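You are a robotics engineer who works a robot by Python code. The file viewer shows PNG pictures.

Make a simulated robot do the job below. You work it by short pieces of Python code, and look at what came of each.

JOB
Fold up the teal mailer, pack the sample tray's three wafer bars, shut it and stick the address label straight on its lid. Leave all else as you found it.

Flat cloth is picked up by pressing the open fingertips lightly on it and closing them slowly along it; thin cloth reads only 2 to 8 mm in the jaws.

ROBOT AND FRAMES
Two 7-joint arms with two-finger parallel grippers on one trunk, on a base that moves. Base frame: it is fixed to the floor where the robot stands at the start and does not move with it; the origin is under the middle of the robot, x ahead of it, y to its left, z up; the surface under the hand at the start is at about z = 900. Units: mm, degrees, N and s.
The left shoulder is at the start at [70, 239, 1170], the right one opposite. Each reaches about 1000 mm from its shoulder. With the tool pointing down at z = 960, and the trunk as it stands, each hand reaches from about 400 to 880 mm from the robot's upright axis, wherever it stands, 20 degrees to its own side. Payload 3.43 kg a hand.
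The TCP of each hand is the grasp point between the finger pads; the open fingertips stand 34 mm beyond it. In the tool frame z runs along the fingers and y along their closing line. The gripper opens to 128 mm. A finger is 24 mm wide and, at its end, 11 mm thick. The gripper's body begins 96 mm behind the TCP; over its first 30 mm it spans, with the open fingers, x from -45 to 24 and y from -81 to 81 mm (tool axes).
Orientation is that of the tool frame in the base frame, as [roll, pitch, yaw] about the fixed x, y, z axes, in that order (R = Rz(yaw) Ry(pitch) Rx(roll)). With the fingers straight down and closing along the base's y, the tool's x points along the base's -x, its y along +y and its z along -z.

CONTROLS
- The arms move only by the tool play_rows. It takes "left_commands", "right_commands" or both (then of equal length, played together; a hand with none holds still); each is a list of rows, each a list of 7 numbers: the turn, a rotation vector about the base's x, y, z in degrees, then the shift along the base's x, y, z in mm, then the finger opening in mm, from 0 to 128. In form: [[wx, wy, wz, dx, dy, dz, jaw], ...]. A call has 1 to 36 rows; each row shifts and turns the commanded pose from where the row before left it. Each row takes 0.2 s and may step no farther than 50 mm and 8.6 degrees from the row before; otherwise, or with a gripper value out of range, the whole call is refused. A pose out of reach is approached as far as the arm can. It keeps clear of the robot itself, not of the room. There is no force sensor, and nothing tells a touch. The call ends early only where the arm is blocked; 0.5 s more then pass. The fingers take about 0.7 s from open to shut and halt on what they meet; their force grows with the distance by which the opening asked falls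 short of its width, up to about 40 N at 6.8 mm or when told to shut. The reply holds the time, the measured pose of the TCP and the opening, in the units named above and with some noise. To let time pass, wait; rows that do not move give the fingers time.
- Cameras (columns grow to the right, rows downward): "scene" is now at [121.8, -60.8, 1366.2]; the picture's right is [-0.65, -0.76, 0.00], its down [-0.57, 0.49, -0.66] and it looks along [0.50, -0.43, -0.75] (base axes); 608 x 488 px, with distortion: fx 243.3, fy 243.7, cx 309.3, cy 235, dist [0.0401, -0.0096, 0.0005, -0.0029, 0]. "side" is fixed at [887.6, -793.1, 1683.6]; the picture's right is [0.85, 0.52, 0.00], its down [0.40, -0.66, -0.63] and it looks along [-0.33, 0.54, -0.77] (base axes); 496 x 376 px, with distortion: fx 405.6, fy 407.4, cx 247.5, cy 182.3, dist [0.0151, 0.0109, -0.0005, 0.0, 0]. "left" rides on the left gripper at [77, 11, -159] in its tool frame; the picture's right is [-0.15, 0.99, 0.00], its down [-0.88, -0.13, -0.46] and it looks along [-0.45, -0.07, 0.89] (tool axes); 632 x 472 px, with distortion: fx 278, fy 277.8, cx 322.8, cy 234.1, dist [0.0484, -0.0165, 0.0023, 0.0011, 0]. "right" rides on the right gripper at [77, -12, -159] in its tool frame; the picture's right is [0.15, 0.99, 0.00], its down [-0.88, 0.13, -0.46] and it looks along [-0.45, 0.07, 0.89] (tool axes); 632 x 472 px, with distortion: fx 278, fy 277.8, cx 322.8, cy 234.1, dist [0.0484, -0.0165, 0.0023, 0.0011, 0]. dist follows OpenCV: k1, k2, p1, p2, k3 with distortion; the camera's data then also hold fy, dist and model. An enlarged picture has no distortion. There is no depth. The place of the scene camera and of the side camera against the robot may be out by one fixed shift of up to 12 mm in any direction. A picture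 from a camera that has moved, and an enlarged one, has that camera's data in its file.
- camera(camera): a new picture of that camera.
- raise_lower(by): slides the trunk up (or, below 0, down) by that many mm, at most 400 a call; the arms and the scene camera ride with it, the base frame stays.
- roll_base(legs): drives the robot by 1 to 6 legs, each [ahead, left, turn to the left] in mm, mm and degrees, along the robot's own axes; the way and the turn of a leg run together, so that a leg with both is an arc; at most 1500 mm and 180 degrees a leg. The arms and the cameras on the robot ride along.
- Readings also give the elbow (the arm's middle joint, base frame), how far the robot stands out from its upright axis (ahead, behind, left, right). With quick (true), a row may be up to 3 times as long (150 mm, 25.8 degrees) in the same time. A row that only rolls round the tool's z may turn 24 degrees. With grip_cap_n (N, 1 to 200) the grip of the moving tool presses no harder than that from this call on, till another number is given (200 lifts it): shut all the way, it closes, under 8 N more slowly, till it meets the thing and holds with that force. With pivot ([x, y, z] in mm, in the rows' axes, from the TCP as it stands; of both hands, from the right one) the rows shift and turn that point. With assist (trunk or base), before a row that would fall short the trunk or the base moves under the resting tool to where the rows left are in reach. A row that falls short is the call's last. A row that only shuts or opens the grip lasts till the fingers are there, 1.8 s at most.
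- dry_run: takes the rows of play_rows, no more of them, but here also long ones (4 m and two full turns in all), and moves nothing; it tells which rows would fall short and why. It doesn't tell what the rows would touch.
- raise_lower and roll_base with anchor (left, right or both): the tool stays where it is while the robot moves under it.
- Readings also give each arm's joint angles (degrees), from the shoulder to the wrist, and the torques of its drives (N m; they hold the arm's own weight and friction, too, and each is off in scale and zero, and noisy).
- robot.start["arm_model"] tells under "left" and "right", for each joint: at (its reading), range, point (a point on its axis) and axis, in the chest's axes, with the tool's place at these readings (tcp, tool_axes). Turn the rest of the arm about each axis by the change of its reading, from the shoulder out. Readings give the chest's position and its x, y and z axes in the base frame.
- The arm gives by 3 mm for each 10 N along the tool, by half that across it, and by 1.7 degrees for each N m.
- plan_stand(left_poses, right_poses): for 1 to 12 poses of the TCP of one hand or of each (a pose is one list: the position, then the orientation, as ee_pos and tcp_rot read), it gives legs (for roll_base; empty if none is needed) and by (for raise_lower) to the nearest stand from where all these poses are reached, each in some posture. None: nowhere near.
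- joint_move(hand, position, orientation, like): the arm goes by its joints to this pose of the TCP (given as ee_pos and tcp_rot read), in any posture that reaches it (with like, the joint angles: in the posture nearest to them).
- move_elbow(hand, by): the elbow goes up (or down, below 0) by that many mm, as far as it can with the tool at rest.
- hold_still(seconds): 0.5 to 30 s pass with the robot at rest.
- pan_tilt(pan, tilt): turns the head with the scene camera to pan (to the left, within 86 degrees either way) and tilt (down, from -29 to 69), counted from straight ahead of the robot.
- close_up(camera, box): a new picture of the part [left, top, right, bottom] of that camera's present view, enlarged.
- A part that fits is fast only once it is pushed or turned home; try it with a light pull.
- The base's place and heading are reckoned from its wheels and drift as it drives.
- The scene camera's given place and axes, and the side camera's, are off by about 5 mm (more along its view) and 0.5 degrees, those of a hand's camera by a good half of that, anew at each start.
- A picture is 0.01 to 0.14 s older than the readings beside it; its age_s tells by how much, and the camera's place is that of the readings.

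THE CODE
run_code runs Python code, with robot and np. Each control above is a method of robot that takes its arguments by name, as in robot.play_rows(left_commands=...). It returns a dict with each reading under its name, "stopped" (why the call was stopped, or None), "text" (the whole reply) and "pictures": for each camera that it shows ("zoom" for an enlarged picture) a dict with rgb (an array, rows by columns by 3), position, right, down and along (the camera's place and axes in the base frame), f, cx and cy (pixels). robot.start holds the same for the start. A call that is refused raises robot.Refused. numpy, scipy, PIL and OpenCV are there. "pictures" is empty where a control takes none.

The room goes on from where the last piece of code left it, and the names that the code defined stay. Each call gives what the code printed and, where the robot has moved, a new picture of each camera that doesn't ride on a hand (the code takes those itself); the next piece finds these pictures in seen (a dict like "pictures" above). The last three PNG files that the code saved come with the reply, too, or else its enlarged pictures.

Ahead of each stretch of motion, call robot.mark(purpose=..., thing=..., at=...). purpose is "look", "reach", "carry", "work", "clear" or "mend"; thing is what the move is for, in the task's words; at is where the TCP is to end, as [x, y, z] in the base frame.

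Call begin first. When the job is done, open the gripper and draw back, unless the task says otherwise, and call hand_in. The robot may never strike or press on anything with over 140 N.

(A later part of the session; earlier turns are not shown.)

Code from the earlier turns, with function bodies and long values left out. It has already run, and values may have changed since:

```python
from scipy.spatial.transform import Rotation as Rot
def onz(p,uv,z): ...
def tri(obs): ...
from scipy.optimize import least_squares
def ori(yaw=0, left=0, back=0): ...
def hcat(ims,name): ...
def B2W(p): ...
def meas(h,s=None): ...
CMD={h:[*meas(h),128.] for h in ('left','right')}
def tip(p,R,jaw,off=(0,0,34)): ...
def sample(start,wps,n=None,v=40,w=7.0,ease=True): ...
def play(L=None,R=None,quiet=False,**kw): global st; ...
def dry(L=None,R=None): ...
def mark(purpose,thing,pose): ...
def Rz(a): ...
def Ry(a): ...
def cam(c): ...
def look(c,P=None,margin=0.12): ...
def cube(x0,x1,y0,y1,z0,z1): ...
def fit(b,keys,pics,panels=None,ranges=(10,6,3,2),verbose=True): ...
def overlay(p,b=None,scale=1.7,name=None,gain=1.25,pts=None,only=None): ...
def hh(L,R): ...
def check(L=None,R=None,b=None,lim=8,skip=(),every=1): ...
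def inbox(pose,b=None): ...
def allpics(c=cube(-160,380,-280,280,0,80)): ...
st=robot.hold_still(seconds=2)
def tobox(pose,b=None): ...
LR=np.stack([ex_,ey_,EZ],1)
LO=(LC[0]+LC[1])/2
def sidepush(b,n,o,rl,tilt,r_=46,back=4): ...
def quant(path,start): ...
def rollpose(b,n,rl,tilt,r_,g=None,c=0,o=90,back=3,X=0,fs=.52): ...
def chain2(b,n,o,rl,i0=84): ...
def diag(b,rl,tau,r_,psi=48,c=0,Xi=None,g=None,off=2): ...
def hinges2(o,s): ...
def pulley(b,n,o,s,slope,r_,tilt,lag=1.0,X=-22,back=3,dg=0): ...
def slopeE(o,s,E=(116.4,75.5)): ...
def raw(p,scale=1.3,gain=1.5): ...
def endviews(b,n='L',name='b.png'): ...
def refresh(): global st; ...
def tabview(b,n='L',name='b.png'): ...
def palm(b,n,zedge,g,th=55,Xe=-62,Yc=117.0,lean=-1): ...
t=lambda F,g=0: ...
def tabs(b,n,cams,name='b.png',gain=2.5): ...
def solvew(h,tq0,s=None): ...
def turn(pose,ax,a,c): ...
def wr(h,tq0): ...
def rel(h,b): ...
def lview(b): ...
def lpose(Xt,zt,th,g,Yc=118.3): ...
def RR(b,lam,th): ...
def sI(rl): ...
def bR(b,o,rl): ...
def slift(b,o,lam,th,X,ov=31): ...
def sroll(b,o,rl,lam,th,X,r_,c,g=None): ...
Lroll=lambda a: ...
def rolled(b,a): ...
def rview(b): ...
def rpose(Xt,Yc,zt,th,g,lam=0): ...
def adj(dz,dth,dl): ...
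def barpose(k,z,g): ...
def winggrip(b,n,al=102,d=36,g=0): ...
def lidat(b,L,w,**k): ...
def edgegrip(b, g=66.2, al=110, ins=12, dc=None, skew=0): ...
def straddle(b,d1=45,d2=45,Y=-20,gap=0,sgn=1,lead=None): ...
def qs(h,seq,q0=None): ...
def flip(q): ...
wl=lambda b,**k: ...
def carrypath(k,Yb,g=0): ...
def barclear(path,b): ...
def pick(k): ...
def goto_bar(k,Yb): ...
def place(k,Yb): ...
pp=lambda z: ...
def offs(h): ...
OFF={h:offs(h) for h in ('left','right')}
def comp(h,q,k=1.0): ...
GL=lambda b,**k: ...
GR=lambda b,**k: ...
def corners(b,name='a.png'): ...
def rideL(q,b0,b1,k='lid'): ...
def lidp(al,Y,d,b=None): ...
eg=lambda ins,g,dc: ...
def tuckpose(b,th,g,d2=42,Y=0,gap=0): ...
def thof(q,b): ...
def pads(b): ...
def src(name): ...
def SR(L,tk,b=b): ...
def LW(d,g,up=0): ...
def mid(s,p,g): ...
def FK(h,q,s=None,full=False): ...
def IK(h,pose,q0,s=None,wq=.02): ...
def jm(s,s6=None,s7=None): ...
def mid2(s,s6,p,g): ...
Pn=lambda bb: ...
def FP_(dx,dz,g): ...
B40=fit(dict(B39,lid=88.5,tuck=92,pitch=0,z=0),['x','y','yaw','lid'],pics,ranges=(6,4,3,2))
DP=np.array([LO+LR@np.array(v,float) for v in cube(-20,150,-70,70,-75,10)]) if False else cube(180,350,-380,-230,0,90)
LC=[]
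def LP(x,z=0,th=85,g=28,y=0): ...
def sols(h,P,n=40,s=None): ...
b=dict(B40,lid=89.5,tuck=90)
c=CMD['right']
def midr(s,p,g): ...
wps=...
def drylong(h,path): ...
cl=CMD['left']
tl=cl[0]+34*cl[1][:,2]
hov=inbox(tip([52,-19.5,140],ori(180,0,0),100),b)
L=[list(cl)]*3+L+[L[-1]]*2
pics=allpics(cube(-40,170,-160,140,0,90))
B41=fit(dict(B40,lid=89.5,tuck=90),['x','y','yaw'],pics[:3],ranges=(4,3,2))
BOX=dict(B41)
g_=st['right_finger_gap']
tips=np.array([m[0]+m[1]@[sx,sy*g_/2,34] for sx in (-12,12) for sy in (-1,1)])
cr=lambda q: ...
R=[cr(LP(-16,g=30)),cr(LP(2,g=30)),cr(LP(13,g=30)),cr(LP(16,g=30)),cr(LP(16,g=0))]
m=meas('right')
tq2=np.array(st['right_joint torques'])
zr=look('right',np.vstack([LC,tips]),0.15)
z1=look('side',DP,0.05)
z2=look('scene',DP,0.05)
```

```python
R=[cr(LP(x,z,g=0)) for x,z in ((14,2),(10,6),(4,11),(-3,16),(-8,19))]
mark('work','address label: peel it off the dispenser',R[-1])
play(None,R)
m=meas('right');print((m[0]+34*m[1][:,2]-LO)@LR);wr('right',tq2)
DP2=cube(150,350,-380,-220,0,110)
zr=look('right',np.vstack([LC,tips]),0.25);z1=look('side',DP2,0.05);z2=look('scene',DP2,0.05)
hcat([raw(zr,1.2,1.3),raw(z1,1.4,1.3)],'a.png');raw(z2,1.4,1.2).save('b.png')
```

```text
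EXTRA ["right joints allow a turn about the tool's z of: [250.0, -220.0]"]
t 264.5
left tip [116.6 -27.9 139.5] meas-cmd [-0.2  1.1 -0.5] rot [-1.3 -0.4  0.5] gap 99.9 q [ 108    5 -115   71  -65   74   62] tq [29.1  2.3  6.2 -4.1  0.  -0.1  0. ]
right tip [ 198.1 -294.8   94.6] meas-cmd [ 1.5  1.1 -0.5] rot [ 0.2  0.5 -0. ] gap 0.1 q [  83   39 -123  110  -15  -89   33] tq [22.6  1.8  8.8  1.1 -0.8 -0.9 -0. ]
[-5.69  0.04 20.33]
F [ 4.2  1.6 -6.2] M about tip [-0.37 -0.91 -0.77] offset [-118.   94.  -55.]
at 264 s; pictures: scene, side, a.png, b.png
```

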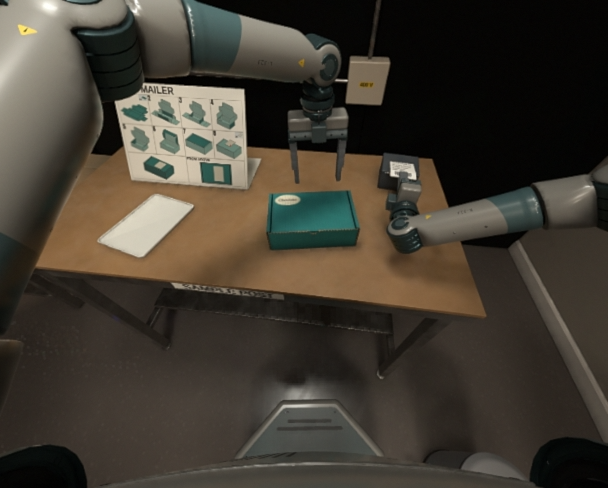

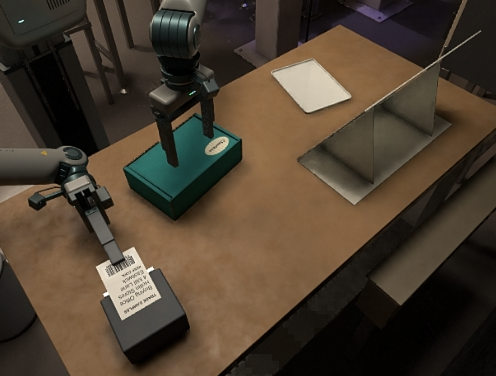

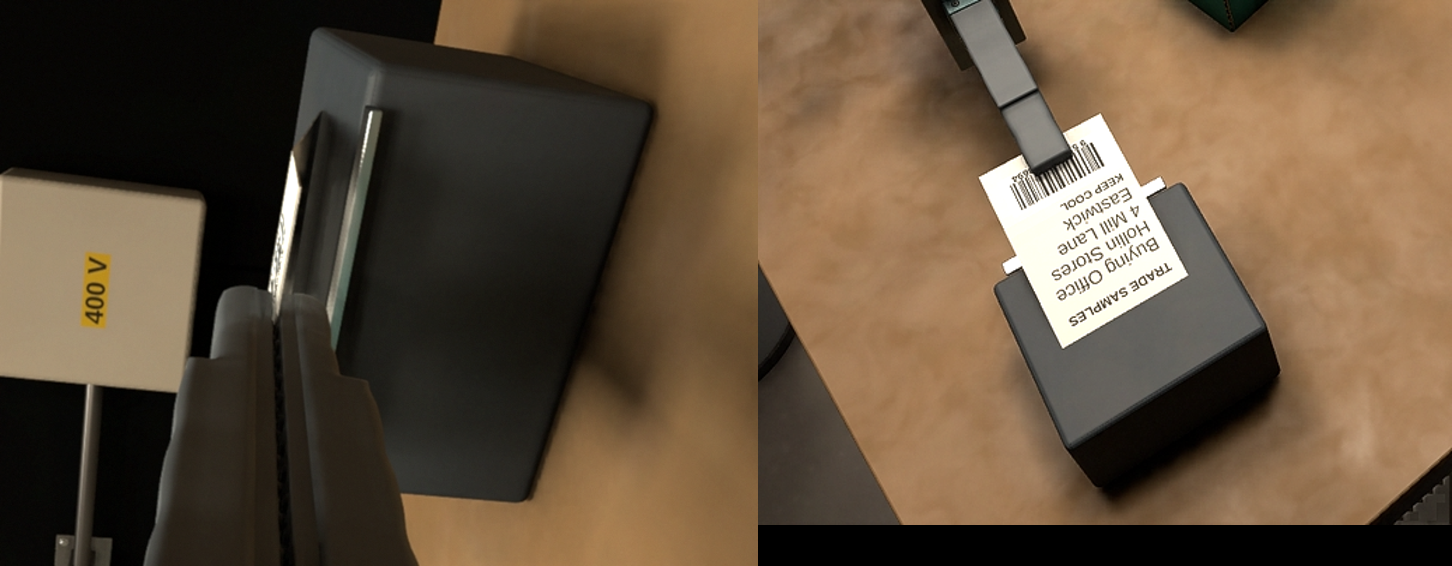

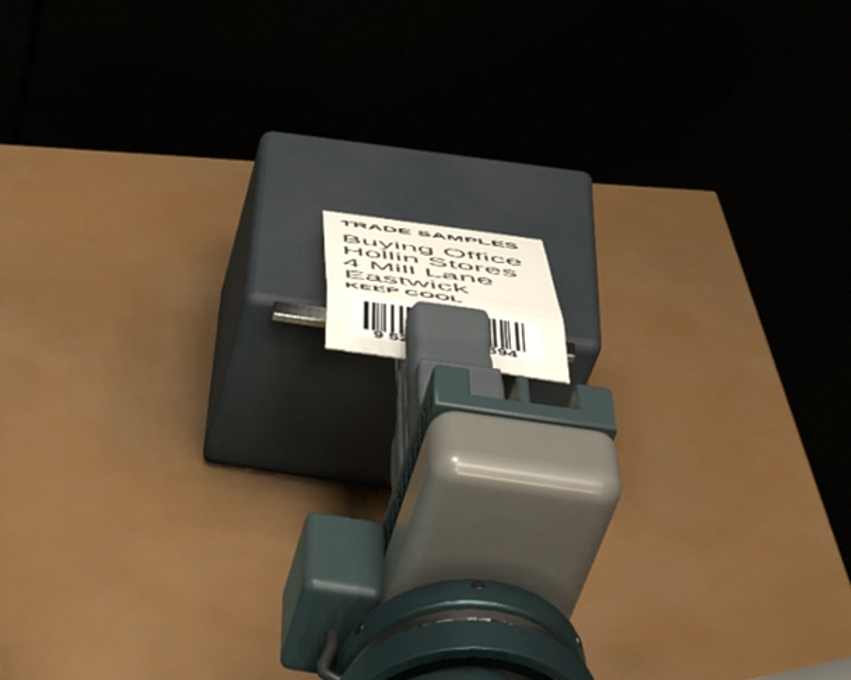

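```python
c=CMD['right'];b=BOX
midp=tip([95,-205,138],Rz(-8)@ori(90,0,85),0)
R=sample(c,[cr(LP(-30,44,g=0,y=8)),midp],v=36)
print(len(R));check(None,R,b,15)
mark('carry','address label: to the lid',inbox(tip([-40,-19.5,90],ori(90,0,82),0),b))
play(None,R)
m=meas('right');LB=np.array([m[0]+m[1]@np.array(v,float) for v in cube(-45,45,-10,50,10,135)])
zr=look('right',LB,0.1);z1=look('side',LB,0.1);z2=look('scene',LB,0.1);zl=look('left',LB,0.1)
hcat([raw(zr,1.2,1.3),raw(z1,1.4,1.1)],'a.png');hcat([raw(z2,1.3,1.1),raw(zl,1.3,1.0)],'b.png')
```

```text
6
EXTRA ["right joints allow a turn about the tool's z of: [250.0, -220.0]"]
t 266.1
left tip [118.7 -27.1 139. ] meas-cmd [ 1.9  1.9 -1. ] rot [-1.3 -0.4  0.5] gap 99.9 q [ 108    5 -115   70  -65   74   62] tq [29.3  2.4  6.3 -3.8  0.  -0.2  0.1]
right tip [  94.7 -203.4  138. ] meas-cmd [-0.3  1.7  0.1] rot [ 0.2  0.3 -0.2] gap 0.1 q [  81   36 -119  130  -17 -106   23] tq [20.1  1.1  7.8  2.4 -0.8 -0.7  0. ]
at 266 s; pictures: scene, side, a.png, b.png
```

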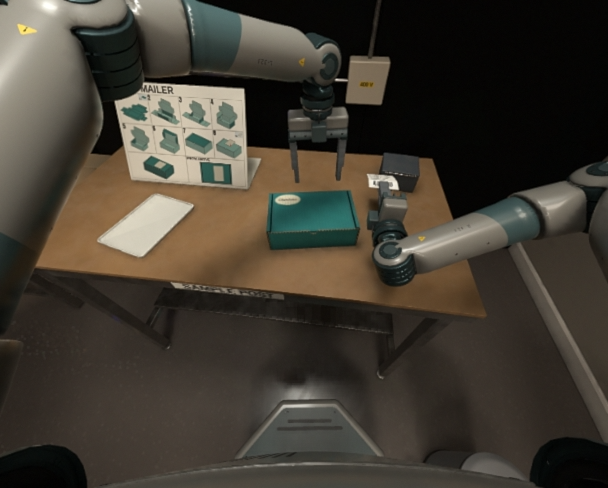

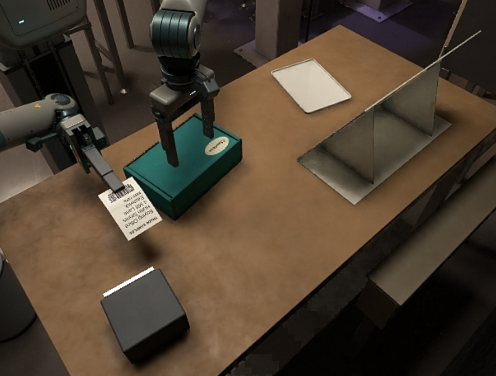

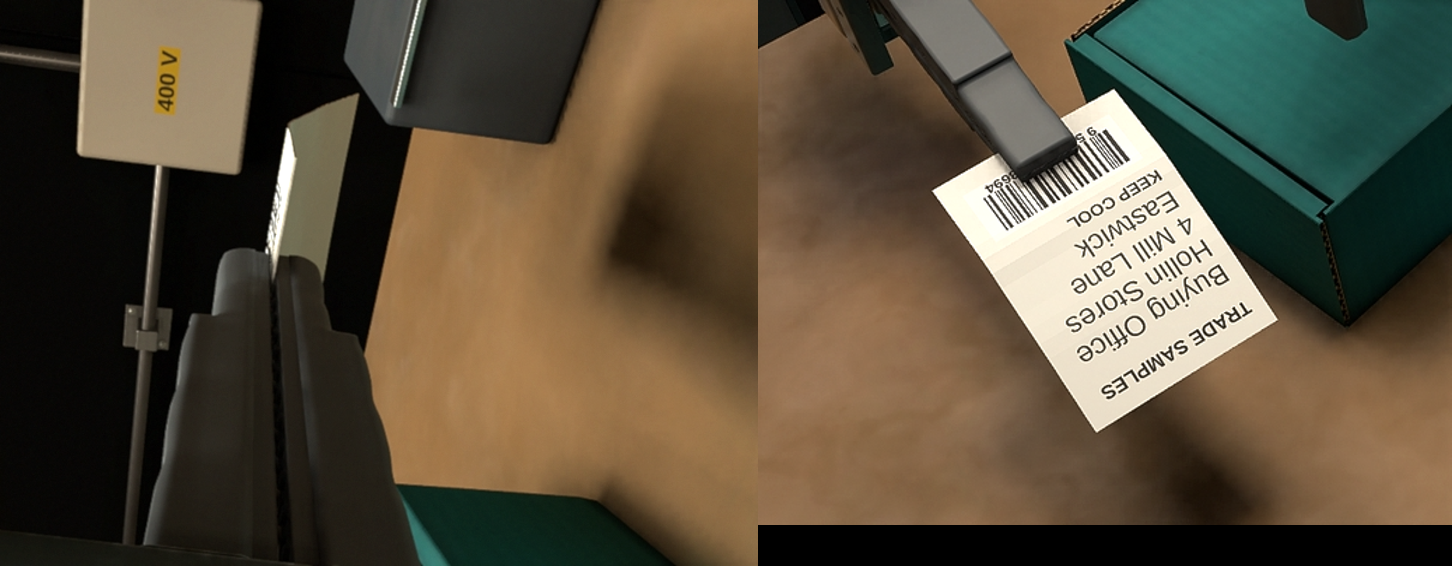

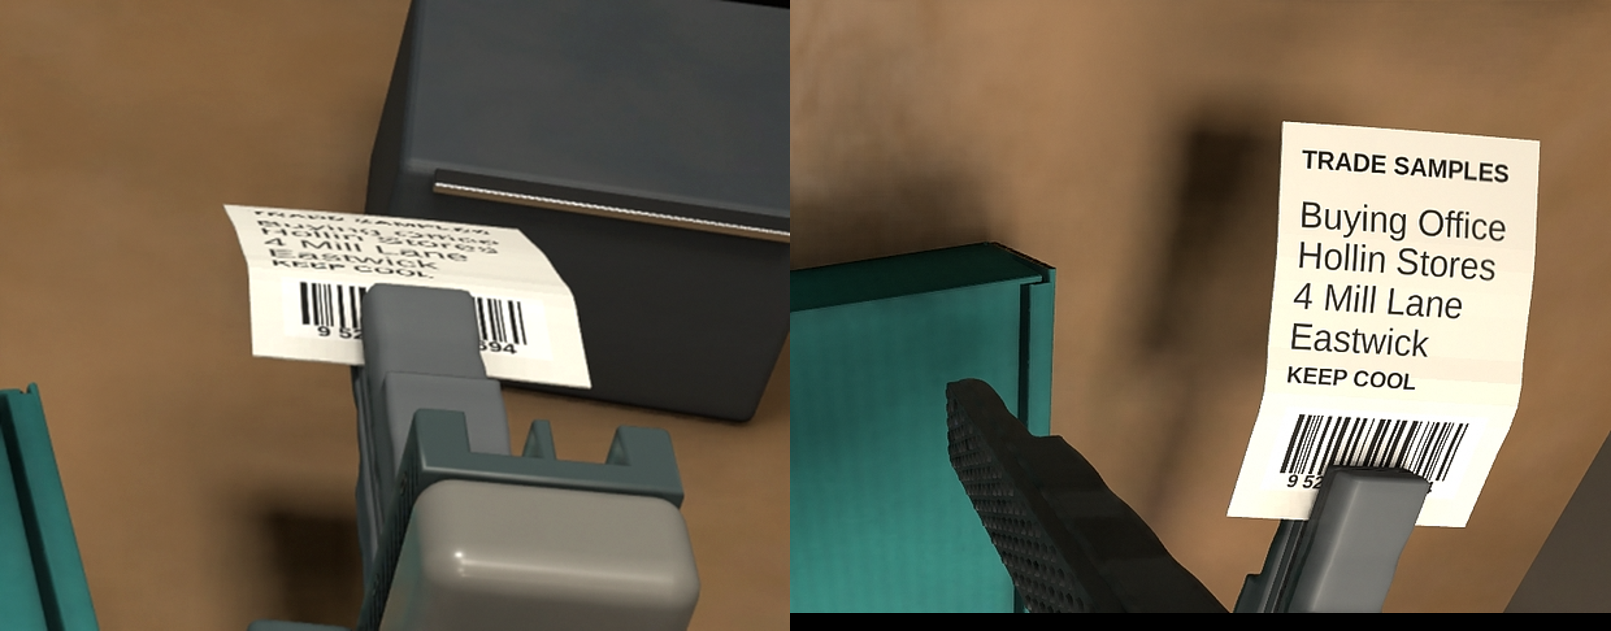

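```python
def px(u,v,s,x0=0): return np.array([[(u-x0+.5)/s-.5,(v+.5)/s-.5]])
ob={'nearL':[(z1,px(1114,89,1.4,758)),(z2,px(253,355,1.3)),(zl,px(1227,516,1.3,790))],
'nearR':[(z1,px(932,190,1.4,758)),(z2,px(591,388,1.3)),(zl,px(1466,528,1.3,790)),(zr,px(296,158,1.2))],
'farL':[(z1,px(1278,320,1.4,758)),(z2,px(224,205,1.3)),(zl,px(1283,122,1.3,790))],
'farR':[(z1,px(1097,433,1.4,758)),(z2,px(518,228,1.3)),(zl,px(1540,141,1.3,790)),(zr,px(359,93,1.2))],
'kinkR':[(z2,px(574,290,1.3)),(zl,px(1518,407,1.3,790)),(zr,px(288,125,1.2))]}
LT={}
for k,o in ob.items():
    X,res=tri(o);LT[k]=(X-m[0])@m[1];print(k,X.round(1),np.round(res,1),'tool',LT[k].round(1))
print(np.linalg.norm(LT['nearL']-LT['nearR']),np.linalg.norm(LT['farL']-LT['farR']))
```

```text
nearL [  83.5 -164.3  138.7] [1.1 1.7 2.1] tool [-37.1   1.   17.3]
nearR [  72.1 -238.6  139.3] [2.2 1.4 1.5 2.3] tool [38.1  0.2 16.6]
farL [ 189.  -180.3  102.4] [0.7 1.8 2.1] tool [-36.2  27.2 126.9]
farR [ 178.  -254.6  103.9] [2.  1.5 2.  2.2] tool [ 38.8  25.5 126.5]
kinkR [ 109.1 -243.   137.3] [2.4 1.8 1. ] tool [37.1 -1.3 53.9]
75.1809685335355 75.08356104988705
at 266 s; pictures: none, as the robot has not moved
```

```python
b=BOX;c=CMD['right']
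def SP(x,z,y=-18.6,yaw=.4,th=85,g=0): return inbox(tip([x,y,z],Rz(yaw)@ori(90,0,th),g),b)
hv=SP(-32.6,121)
R=sample(c,[tip([52,-125,136],Rz(-2)@ori(90,0,85),0),SP(-32,128,-40),hv],v=36)
print(len(R));check(None,R,b,15);drylong('right',R+[SP(-38,92),SP(-80,93,g=8)])
for q in R: print([tobox([q[0]+q[1]@LT[k],np.eye(3),0],b)[0].round(0) for k in ('farL','farR')],hh(CMD['left'],q))
```

```text
7
every row is in reach
[array([ 108., -158.,  103.]), array([  95., -232.,  104.])] 91.3
[array([  92., -127.,  102.]), array([  82., -201.,  104.])] 72.0
[array([ 79., -95., 101.]), array([  72., -169.,  103.])] 60.7
[array([ 70., -62., 100.]), array([  65., -137.,  101.])] 61.4
[array([ 61., -27.,  96.]), array([  60., -102.,   98.])] 68.9
[array([58.,  5., 91.]), array([ 58., -70.,  92.])] 75.9
[array([57., 18., 86.]), array([ 58., -57.,  88.])] 81.4
at 266 s; pictures: scene, side
```

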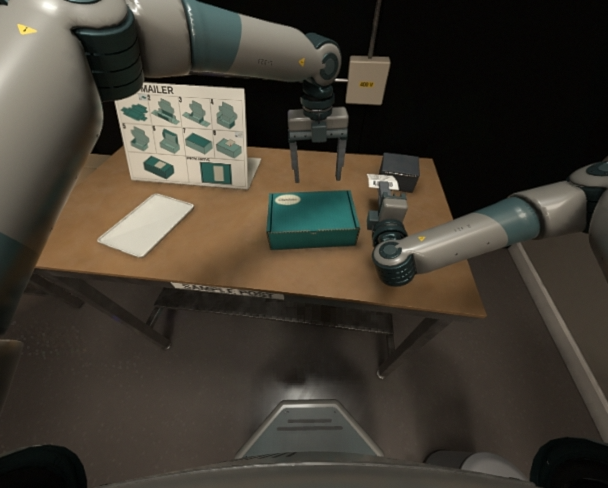

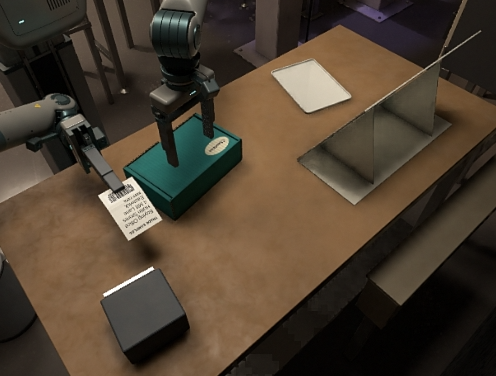

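```python
hv=SP(-32.6,125)
R=sample(c,[tip([52,-125,138],Rz(-2)@ori(90,0,85),0),SP(-32,131,-40),hv],v=36)
play(None,R);print(B2W(st['right_elbow']))
m=meas('right');BXL=cube(-30,160,-150,130,0,130)
zl=look('left',np.array([inbox([np.array(v,float),np.eye(3),0],b)[0] for v in cube(-80,80,-125,125,76,77)]),0.03);z1=look('side',BXL,0.02);z2=look('scene',BXL,0.02);zr=cam('right')
tgt=np.array([inbox([np.array([x,y,76.5]),np.eye(3),0],b)[0] for x in (-57,57) for y in (18.5,-57.5)])
pr=np.array([m[0]+m[1]@LT[k] for k in LT])
hcat([overlay(zl,b,1.5,gain=1.0,pts=np.vstack([pr]),only=('lid','sL','sR')),overlay(z1,None,1.6,gain=1.2,pts=pr)],'a.png');hcat([overlay(z2,None,1.3,gain=1.2,pts=pr),overlay(zr,None,1.3,gain=1.3,pts=pr)],'b.png')
```

```text
EXTRA ["right joints allow a turn about the tool's z of: [240.0, -190.0]"]
t 268.1
left tip [118.6 -26.8 138.9] meas-cmd [ 1.7  2.2 -1.1] rot [-1.3 -0.4  0.5] gap 99.9 q [ 107    5 -115   70  -65   74   62] tq [29.3  2.6  6.4 -4.1  0.1 -0.1  0. ]
right tip [ 35.3 -29.6 125.1] meas-cmd [3.2 3.1 0.3] rot [ 0.3  0.4 -0.5] gap 0.1 q [  55   22  -95  129  -33 -105   -5] tq [18.   0.6  7.4  4.1 -1.1 -0.1  0.1]
[-165.58 -371.56  133.6 ]
at 268 s; pictures: scene, side, a.png, b.png
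```

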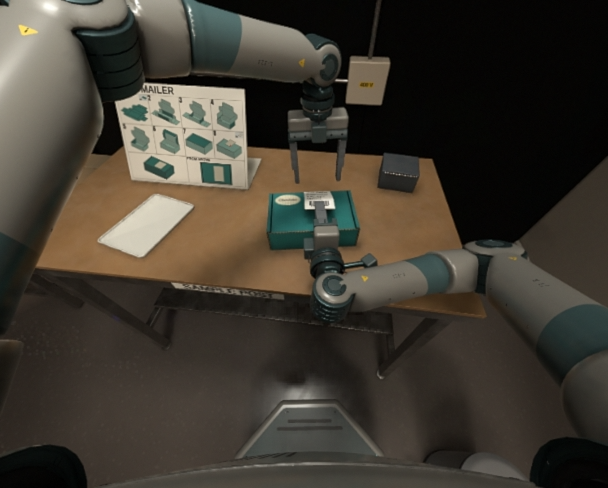

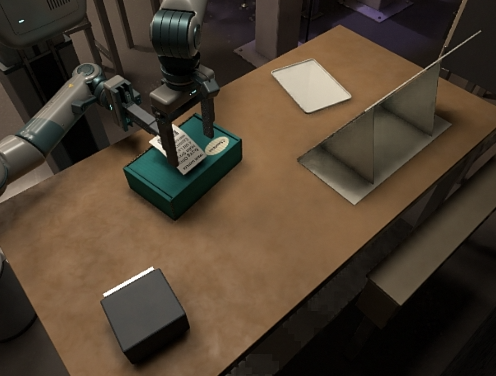

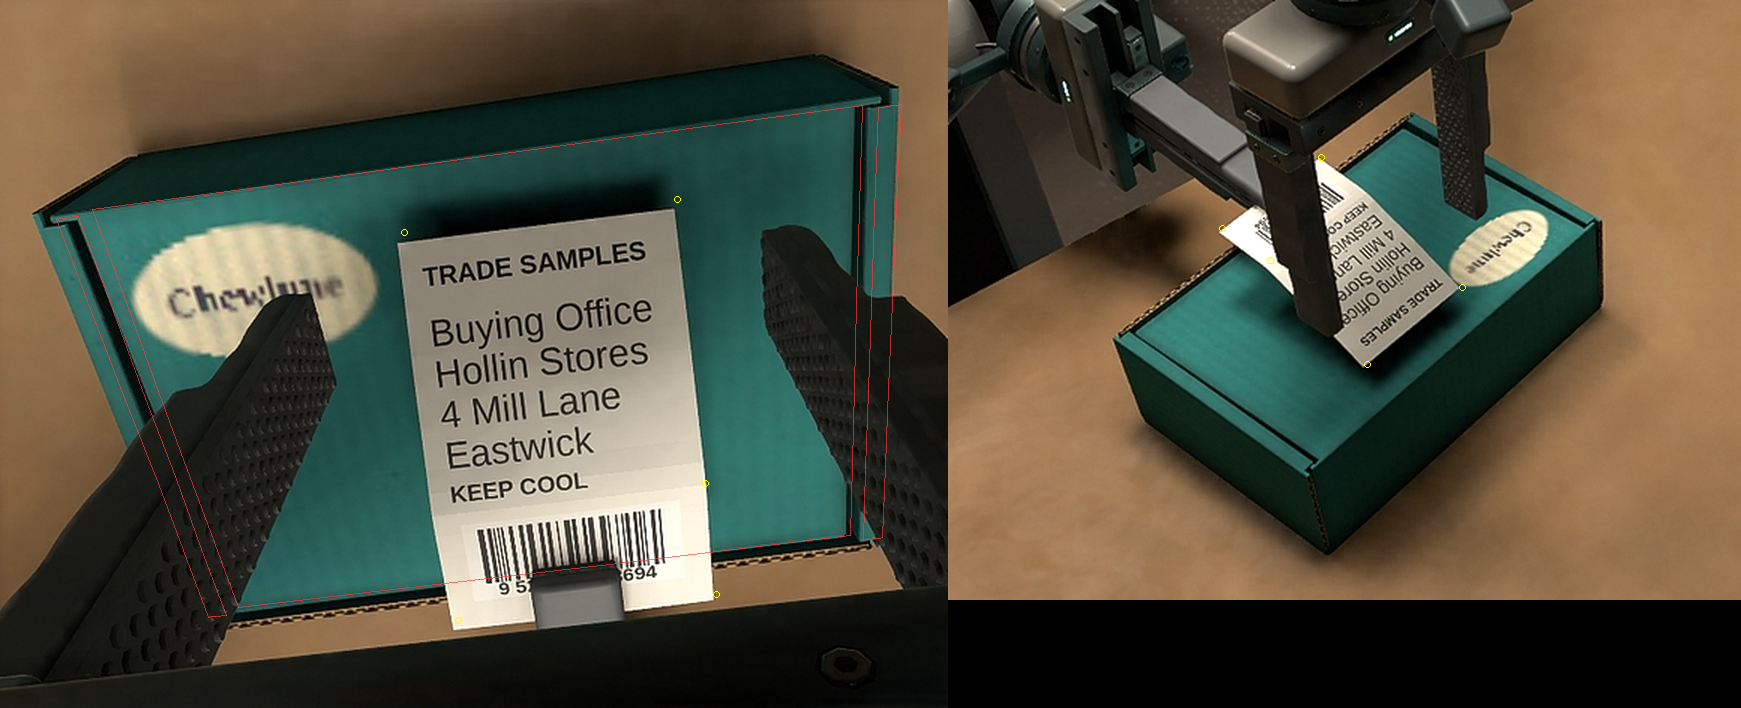

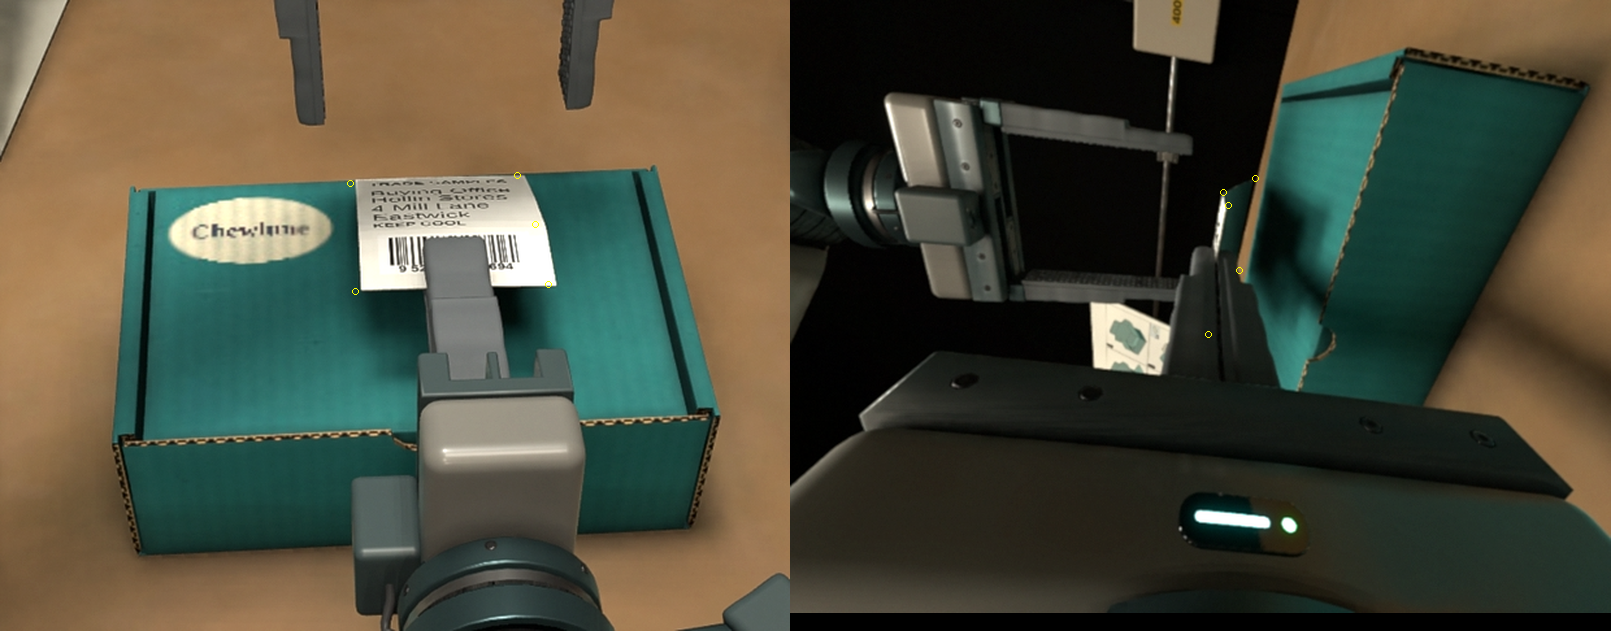

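```python
def tb(P): return tobox([P,np.eye(3),0],b)[0]
fl=onz(zl,px(398,243,1.5),90.5)[0];fr=onz(zl,px(674,209,1.5),90.5)[0];nl=onz(zl,px(453,630,1.5),126.5)[0];nr=onz(zl,px(713,601,1.5),126.5)[0]
bl=onz(zl,px(51,213,1.5),77)[0];br=onz(zl,px(884,96,1.5),77)[0];cL=onz(zl,px(33,213,1.5),77.5)[0];cR=onz(zl,px(898,89,1.5),77.5)[0]
f1=onz(zl,px(240,624,1.5),76)[0];f2=onz(zl,px(868,547,1.5),76)[0]
ang=lambda a,c_:round(float(np.degrees(np.arctan2(-(a-c_)[0],(a-c_)[1]))),2)
for n_,P in dict(fl=fl,fr=fr,nl=nl,nr=nr,bl=bl,br=br,cL=cL,cR=cR,f1=f1,f2=f2).items(): print(n_,tb(P).round(1))
print('far edge',ang(fl,fr),'near edge',ang(nl,nr),'axis',np.degrees(np.arctan2(*((fl+fr-nl-nr)[[1,0]]))).round(2),'hinge',ang(bl,br),'corners',ang(cL,cR),'front',ang(f1,f2),b['yaw'])
print('pred',[tb(x).round(1) for x in pr])
# scene camera check
sn=[onz(z2,px(*u,1.3),z)[0] for u,z in (((361,291),126.5),((556,286),126.5),((356,179),90.5),((523,174),90.5),((113,443),76),((719,414),76))]
print([tb(x).round(1) for x in sn],ang(sn[0],sn[1]),ang(sn[2],sn[3]),ang(sn[4],sn[5]))
def IK6(P,j6,q0):
    def r(q):
        Pp,Rt=FK('right',q);return np.r_[Pp-P[0],Rot.from_matrix(Rt@P[1].T).as_rotvec(degrees=True)*3,q[5]-j6]
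    q=least_squares(r,q0).x;return FK('right',q,full=True)[2][3].round(0),q.round(0)
qr=np.array(st['right_joint angles'])
for th in (85,80,75,70):
    for x,z in ((-32.6,125),(-38,92),(-70,92+32/np.tan(np.radians(th)))): print(th,x,IK6(SP(x,z,th=th),-105,qr))
```

```text
fl [58.3 22.2 90.5]
fr [ 57.6 -53.9  90.5]
nl [-48.5  23.2 126.5]
nr [-48.8 -52.9 126.5]
bl [ 76.2 120.2  77. ]
br [  77.3 -114.7   77. ]
cL [ 76.9 124.9  77.5]
cR [  78.8 -118.2   77.5]
f1 [-78.8 109.8  76. ]
f2 [ -77.  -115.2   76. ]
far edge 2.11 near edge 2.38 axis 2.09 hinge 2.89 corners 3.04 front 3.07 2.615794393507091
pred [array([-45.9,  21.1, 125.9]), array([-46.7, -54.1, 126.4]), array([60.7, 20.2, 89.4]), array([ 60.3, -54.9,  90.8]), array([ -9.4, -53.2, 124.3])]
[array([-46.3,  19.1, 126.5]), array([-47.7, -56.7, 126.5]), array([62.5, 17.8, 90.5]), array([ 61.9, -57.4,  90.5]), array([-75.5, 120.1,  76. ]), array([ -73.1, -123.8,   76. ])] 1.61 2.1 3.17
85 -32.6 (array([-159., -376.,  140.]), array([  56.,   23.,  -97.,  130.,  -33., -105.,   -4.]))
85 -38 (array([-161., -374.,  136.]), array([  56.,   22., -102.,  127.,  -35., -105.,    1.]))
85 -70 (array([-195., -376.,   95.]), array([  48.,   23.,  -97.,  131.,  -41., -105.,   -7.]))
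80 -32.6 (array([-163., -375.,  134.]), array([  55.,   23.,  -92.,  132.,  -27., -105.,   -7.]))
80 -38 (array([-161., -376.,  137.]), array([  56.,   23.,  -98.,  129.,  -29., -105.,   -1.]))
80 -70 (array([-201., -374.,   87.]), array([  46.,   22.,  -91.,  133.,  -36., -105.,  -11.]))
75 -32.6 (array([-171., -371.,  121.]), array([  52.,   22.,  -85.,  133.,  -21., -105.,  -13.]))
75 -38 (array([-164., -376.,  133.]), array([  55.,   23.,  -93.,  131.,  -22., -105.,   -5.]))
75 -70 (array([-213., -367.,   72.]), array([  43.,   21.,  -84.,  135.,  -30., -105.,  -18.]))
70 -32.6 (array([-189., -359.,   93.]), array([  47.,   20.,  -75.,  134.,  -17., -105.,  -21.]))
70 -38 (array([-171., -374.,  122.]), array([  52.,   22.,  -87.,  132.,  -17., -105.,  -10.]))
70 -70 (array([-234., -350.,   47.]), array([  38.,   19.,  -73.,  137.,  -26., -105.,  -27.]))
at 268 s; pictures: none, as the robot has not moved
```

```python
S2=lambda x,z,g=0:SP(x,z,y=-20.8,yaw=1.2,g=g)
R=[S2(-33.9,121),S2(-33.9,115),S2(-34.2,109),S2(-36.6,102),S2(-38.4,95.5),S2(-38.8,92)]
OFF['left']=offs('left');print(OFF['left'][0])
PL=lambda x,z,g=36,y=-19.5:comp('left',inbox(tip([x,y,z],Rz(.4)@ori(180,0,0),g),b))
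L=quant(sample(CMD['left'],[PL(46,125,70),PL(40,102,36)],n=6),100)
check(L,R,b,6);print([hh(l,r_) for l,r_ in zip(L,R)],hh(PL(38,73),R[-1]),hh(PL(0,73),R[-1]));dry(L,R)
mark('carry','address label: lay it on the lid',R[-1])
play(L,R);print(B2W(st['right_elbow']))
LID=np.array([inbox([np.array(v,float),np.eye(3),0],b)[0] for v in cube(-80,80,-125,125,76,77)])
zl=look('left',LID,0.03);z1=look('side',BXL,0.02);z2=look('scene',BXL,0.02);zr=look('right',tgt,0.4)
hcat([overlay(zl,None,1.5,gain=1.1,pts=tgt),overlay(z1,None,1.6,gain=1.2,pts=tgt)],'a.png');hcat([overlay(z2,None,1.3,gain=1.2,pts=tgt),overlay(zr,None,1.3,gain=1.3,pts=tgt)],'b.png')
```

```text
[-1.72 -2.16  1.1 ]
5 L {} R {'lid': (5.1, 'f+')} hh 63.9
[78.2, 72.8, 68.1, 66.2, 64.6, 63.9] 62.3 25.0
every row is in reach
EXTRA ["left joints allow a turn about the tool's z of: [240.0, -120.0]", "right joints allow a turn about the tool's z of: [230.0, -190.0]"]
t 269.9
left tip [102.  -31.9 101.2] meas-cmd [-0.9  0.3 -1.9] rot [-1.5 -0.2  0.8] gap 36.2 q [ 105    4 -116   73  -67   71   65] tq [29.   2.6  6.4 -3.7  0.  -0.1  0. ]
right tip [ 28.7 -32.4  90.6] meas-cmd [ 2.6  2.5 -1.2] rot [ 0.3  0.4 -0.2] gap 0.1 q [  52   23  -97  127  -37 -102   -3] tq [17.1  0.4  7.3  5.3 -0.9 -0.2  0.1]
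[-181.67 -382.76  119.  ]
at 270 s; pictures: scene, side, a.png, b.png
```

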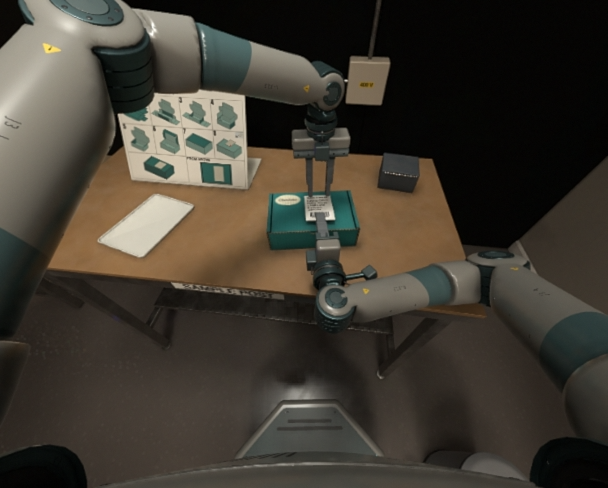

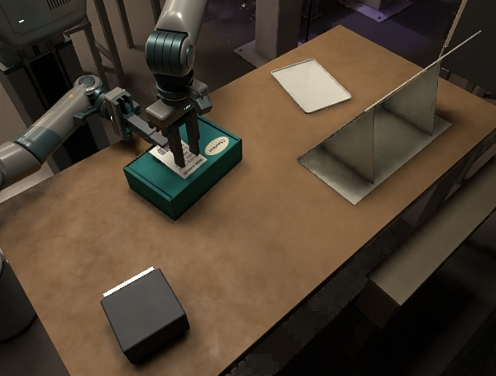

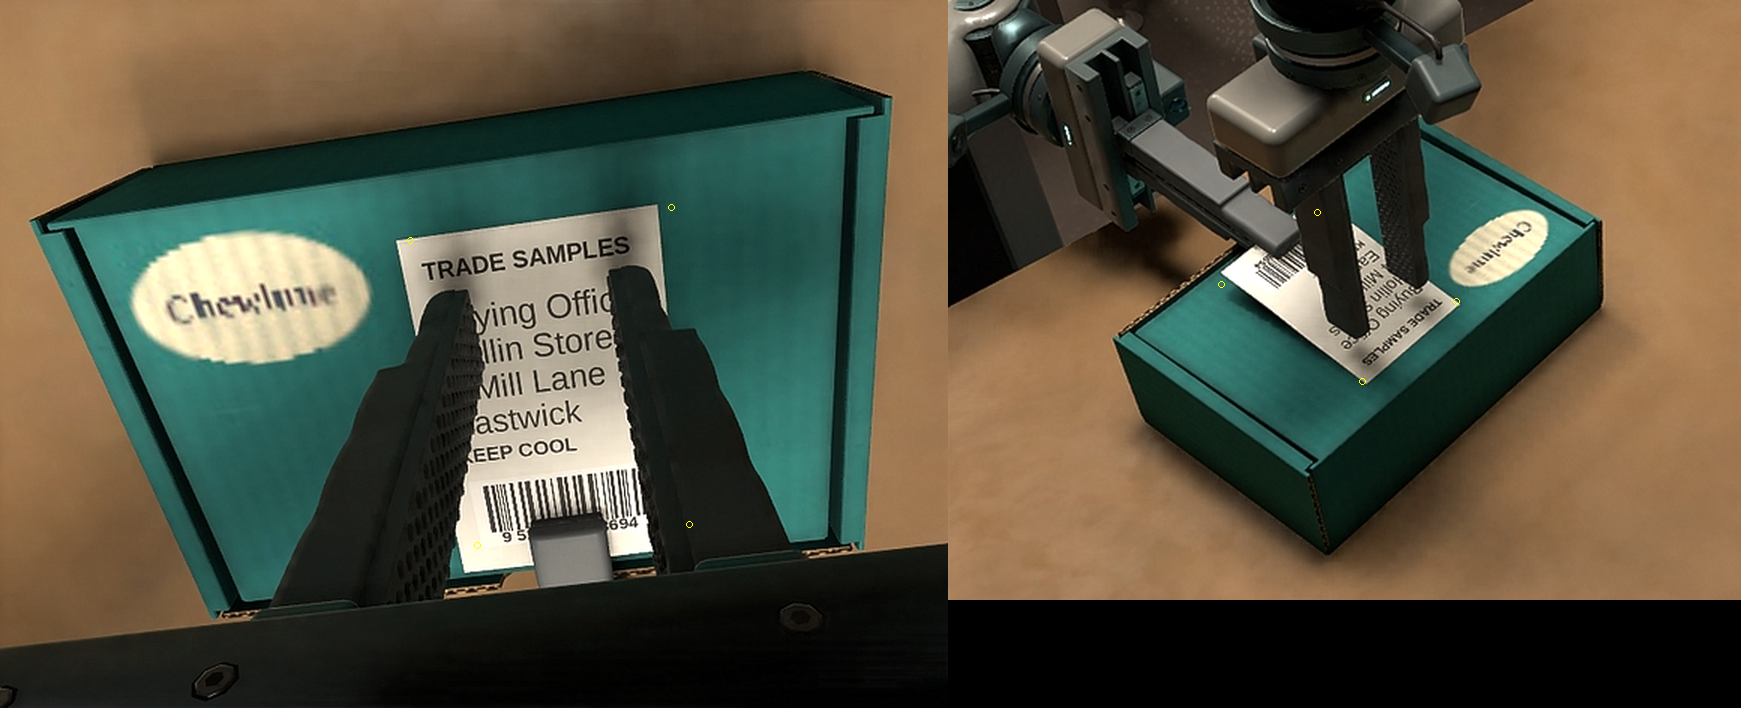

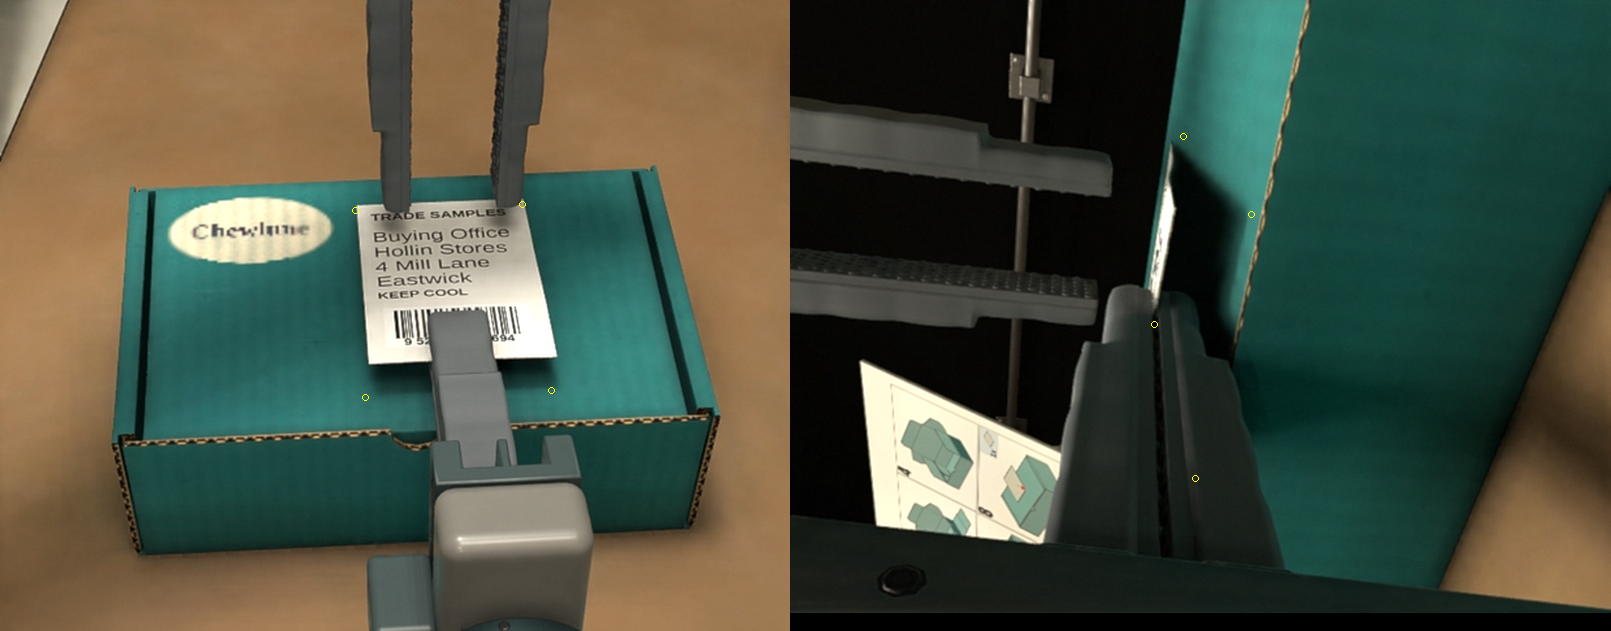

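```python
fl=onz(zl,px(397,240,1.5),77.3)[0];fr=onz(zl,px(657,205,1.5),77.3)[0];nl=onz(zl,px(464,573,1.5),92)[0]
bl=onz(zl,px(47,221,1.5),77)[0];br=onz(zl,px(875,105,1.5),77)[0];cL=onz(zl,px(30,220,1.5),77.5)[0];cR=onz(zl,px(891,98,1.5),77.5)[0]
for n_,P in dict(fl=fl,fr=fr,nl=nl,bl=bl,br=br,cL=cL,cR=cR).items(): print(n_,tb(P).round(1))
print('far edge',ang(fl,fr),'axis',np.degrees(np.arctan2(*((fl-nl)[[1,0]]))).round(2),'hinge',ang(bl,br),'corners',ang(cL,cR))
sn=[onz(z2,px(*u,1.3),z)[0] for u,z in (((369,364),92),((557,357),92),((357,205),77.3),((526,199),77.3),((113,443),76),((719,414),76))]
print([tb(x).round(1) for x in sn],ang(sn[0],sn[1]),ang(sn[2],sn[3]),ang(sn[4],sn[5]))
rel('left',b);rel('right',b)
```

```text
fl [58.  22.1 77.3]
fr [ 58.4 -53.5  77.3]
nl [-55.4  21.6  92. ]
bl [ 76.5 120.7  77. ]
br [  77.8 -113.2   77. ]
cL [ 77.5 125.   77.5]
cR [  79.2 -117.2   77.5]
far edge 2.96 axis 2.85 hinge 2.95 corners 3.02
[array([-53. ,  16.7,  92. ]), array([-53.2, -59.2,  92. ]), array([60. , 17.7, 77.3]), array([ 59.9, -59.5,  77.3]), array([-75.6, 120.1,  76. ]), array([ -73.2, -123.8,   76. ])] 2.46 2.54 3.17
left pads [ 37.   -3.3 101.1] [ 37.4 -39.5 101.3] z [-0. -0. -1.] y [ 0.01 -1.    0.  ] edge [ 61.6 -20.6 231.1]
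right pads [-36.1 -18.6  90.7] [-36.1 -18.6  90.6] z [ 0.99  0.02 -0.09] y [-0.09  0.   -1.  ] edge [-165.1  -44.8  102.7]
at 270 s; pictures: none, as the robot has not moved
```

```python
tqL=np.array(st['left_joint torques'])
PY=-17.8
L=[PL(38.7,92,y=PY),PL(38.7,82,y=PY),PL(38.7,76.5,y=PY),PL(38.7,73,y=PY),PL(38.7,73,y=PY)]
R=[S2(-38.8,92),S2(-38.5,92),S2(-38,92),S2(-38,92),S2(-38,92)]
mark('work','address label: press its far end onto the lid',L[-1])
play(L,R);wr('left',tqL);rel('left',b)
zl=look('left',LID,0.03);z1=look('side',BXL,0.02);z2=look('scene',BXL,0.02);zr=look('right',tgt,0.4)
hcat([overlay(zl,None,1.5,gain=1.1,pts=tgt),overlay(z1,None,1.6,gain=1.2,pts=tgt)],'a.png');hcat([overlay(z2,None,1.3,gain=1.2,pts=tgt),overlay(zr,None,1.3,gain=1.3,pts=tgt)],'b.png')
```

```text
EXTRA ["left joints allow a turn about the tool's z of: [240.0, -120.0]", "right joints allow a turn about the tool's z of: [230.0, -190.0]"]
t 271.0
left tip [100.7 -31.2  77.8] meas-cmd [-0.9 -0.7  3.7] rot [-1.4 -0.2  0.8] gap 36.3 q [ 104    4 -117   73  -68   70   65] tq [23.7  1.2  3.4 -3.1 -0.2 -0.5  0.1]
right tip [ 28.6 -32.   92.4] meas-cmd [1.7 2.9 0.6] rot [ 0.2  0.4 -0.2] gap 0.1 q [  52   23  -97  127  -36 -101   -3] tq [16.9 -0.1  7.2  5.6 -1.2 -0.1  0.2]
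F [-2.5  2.4 10. ] M about tip [-0.67 -0.17 -0.1 ] offset [ 13. -62.  18.]
left pads [35.6 -2.4 77.8] [ 36.1 -38.7  77.8] z [-0. -0. -1.] y [ 0.01 -1.    0.  ] edge [ 60.3 -20.  207.7]
at 271 s; pictures: scene, side, a.png, b.png
```

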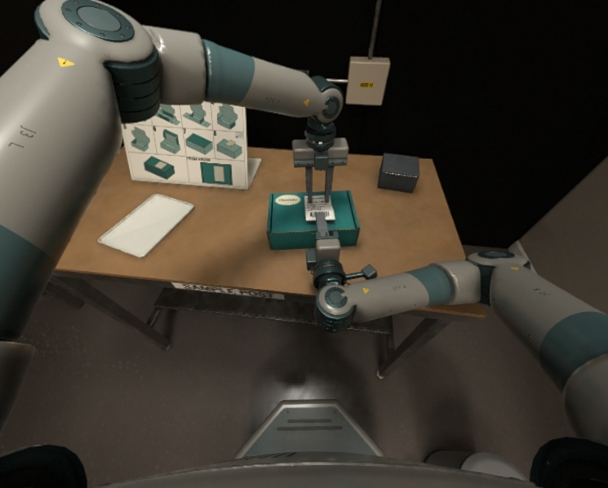

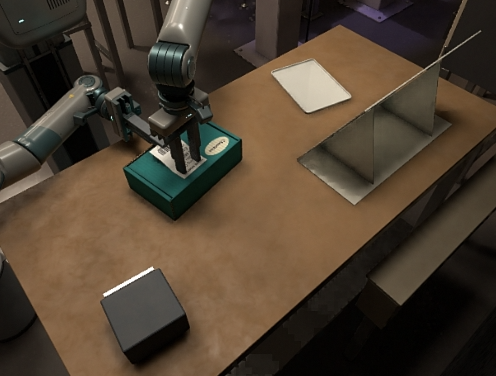

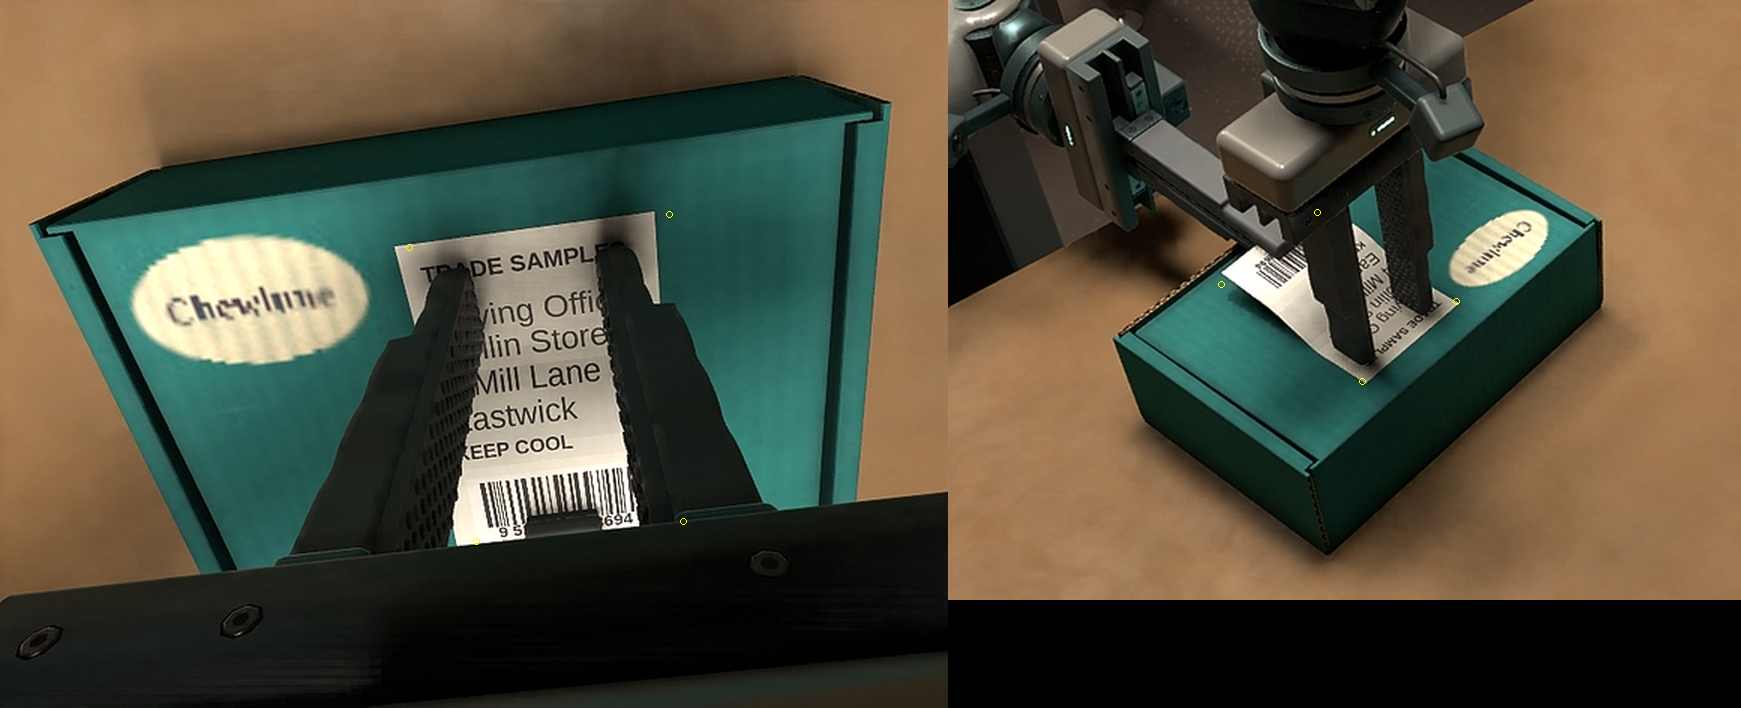

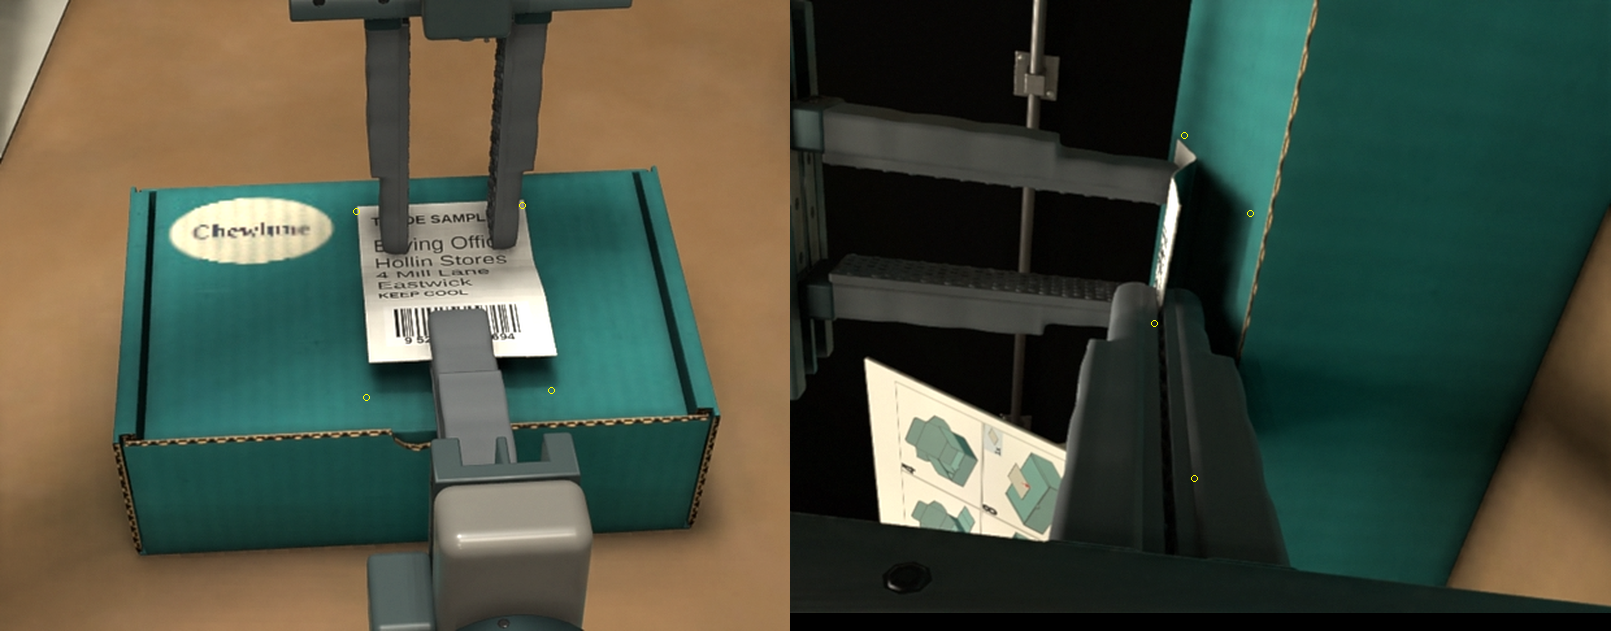

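```python
c=CMD['right']
rest=tip([25,-215,160],Rz(-12)@ori(90,0,82),40)
R=[S2(-38,96,12),SP(-44,96.5,y=-22,yaw=1,g=12),SP(-56,97,y=-26,yaw=0,g=12),SP(-67,99,y=-34,yaw=-1,g=12)]
R+=quant(sample(R[-1],[SP(-70,114,y=-65,yaw=-4,g=22),rest],v=40),12)
print(len(R));check(None,R,b,6);dry(None,R)
q=np.array(st['right_joint angles'])
for P in R[2::2]: print(IK6(P,-101,q)[0],end=' ')
```

```text
10
0 L {} R {'F': (5.4, 'f+'), 'lid': (3.2, 'f+')} hh 60.8
1 L {} R {'F': (5.3, 'f+'), 'lid': (3.7, 'f+')} hh 66.7
2 L {} R {'F': (4.8, 'f+'), 'lid': (4.3, 'f+'), 'tuck': (5.6, 'f+')} hh 78.7
3 L {} R {'F': (5.9, 'f+')} hh 89.6
every row is in reach
[-207. -386.   91.] [-236. -397.   69.] [-267. -429.   62.] [-281. -465.   77.]
at 271 s; pictures: scene, side
```

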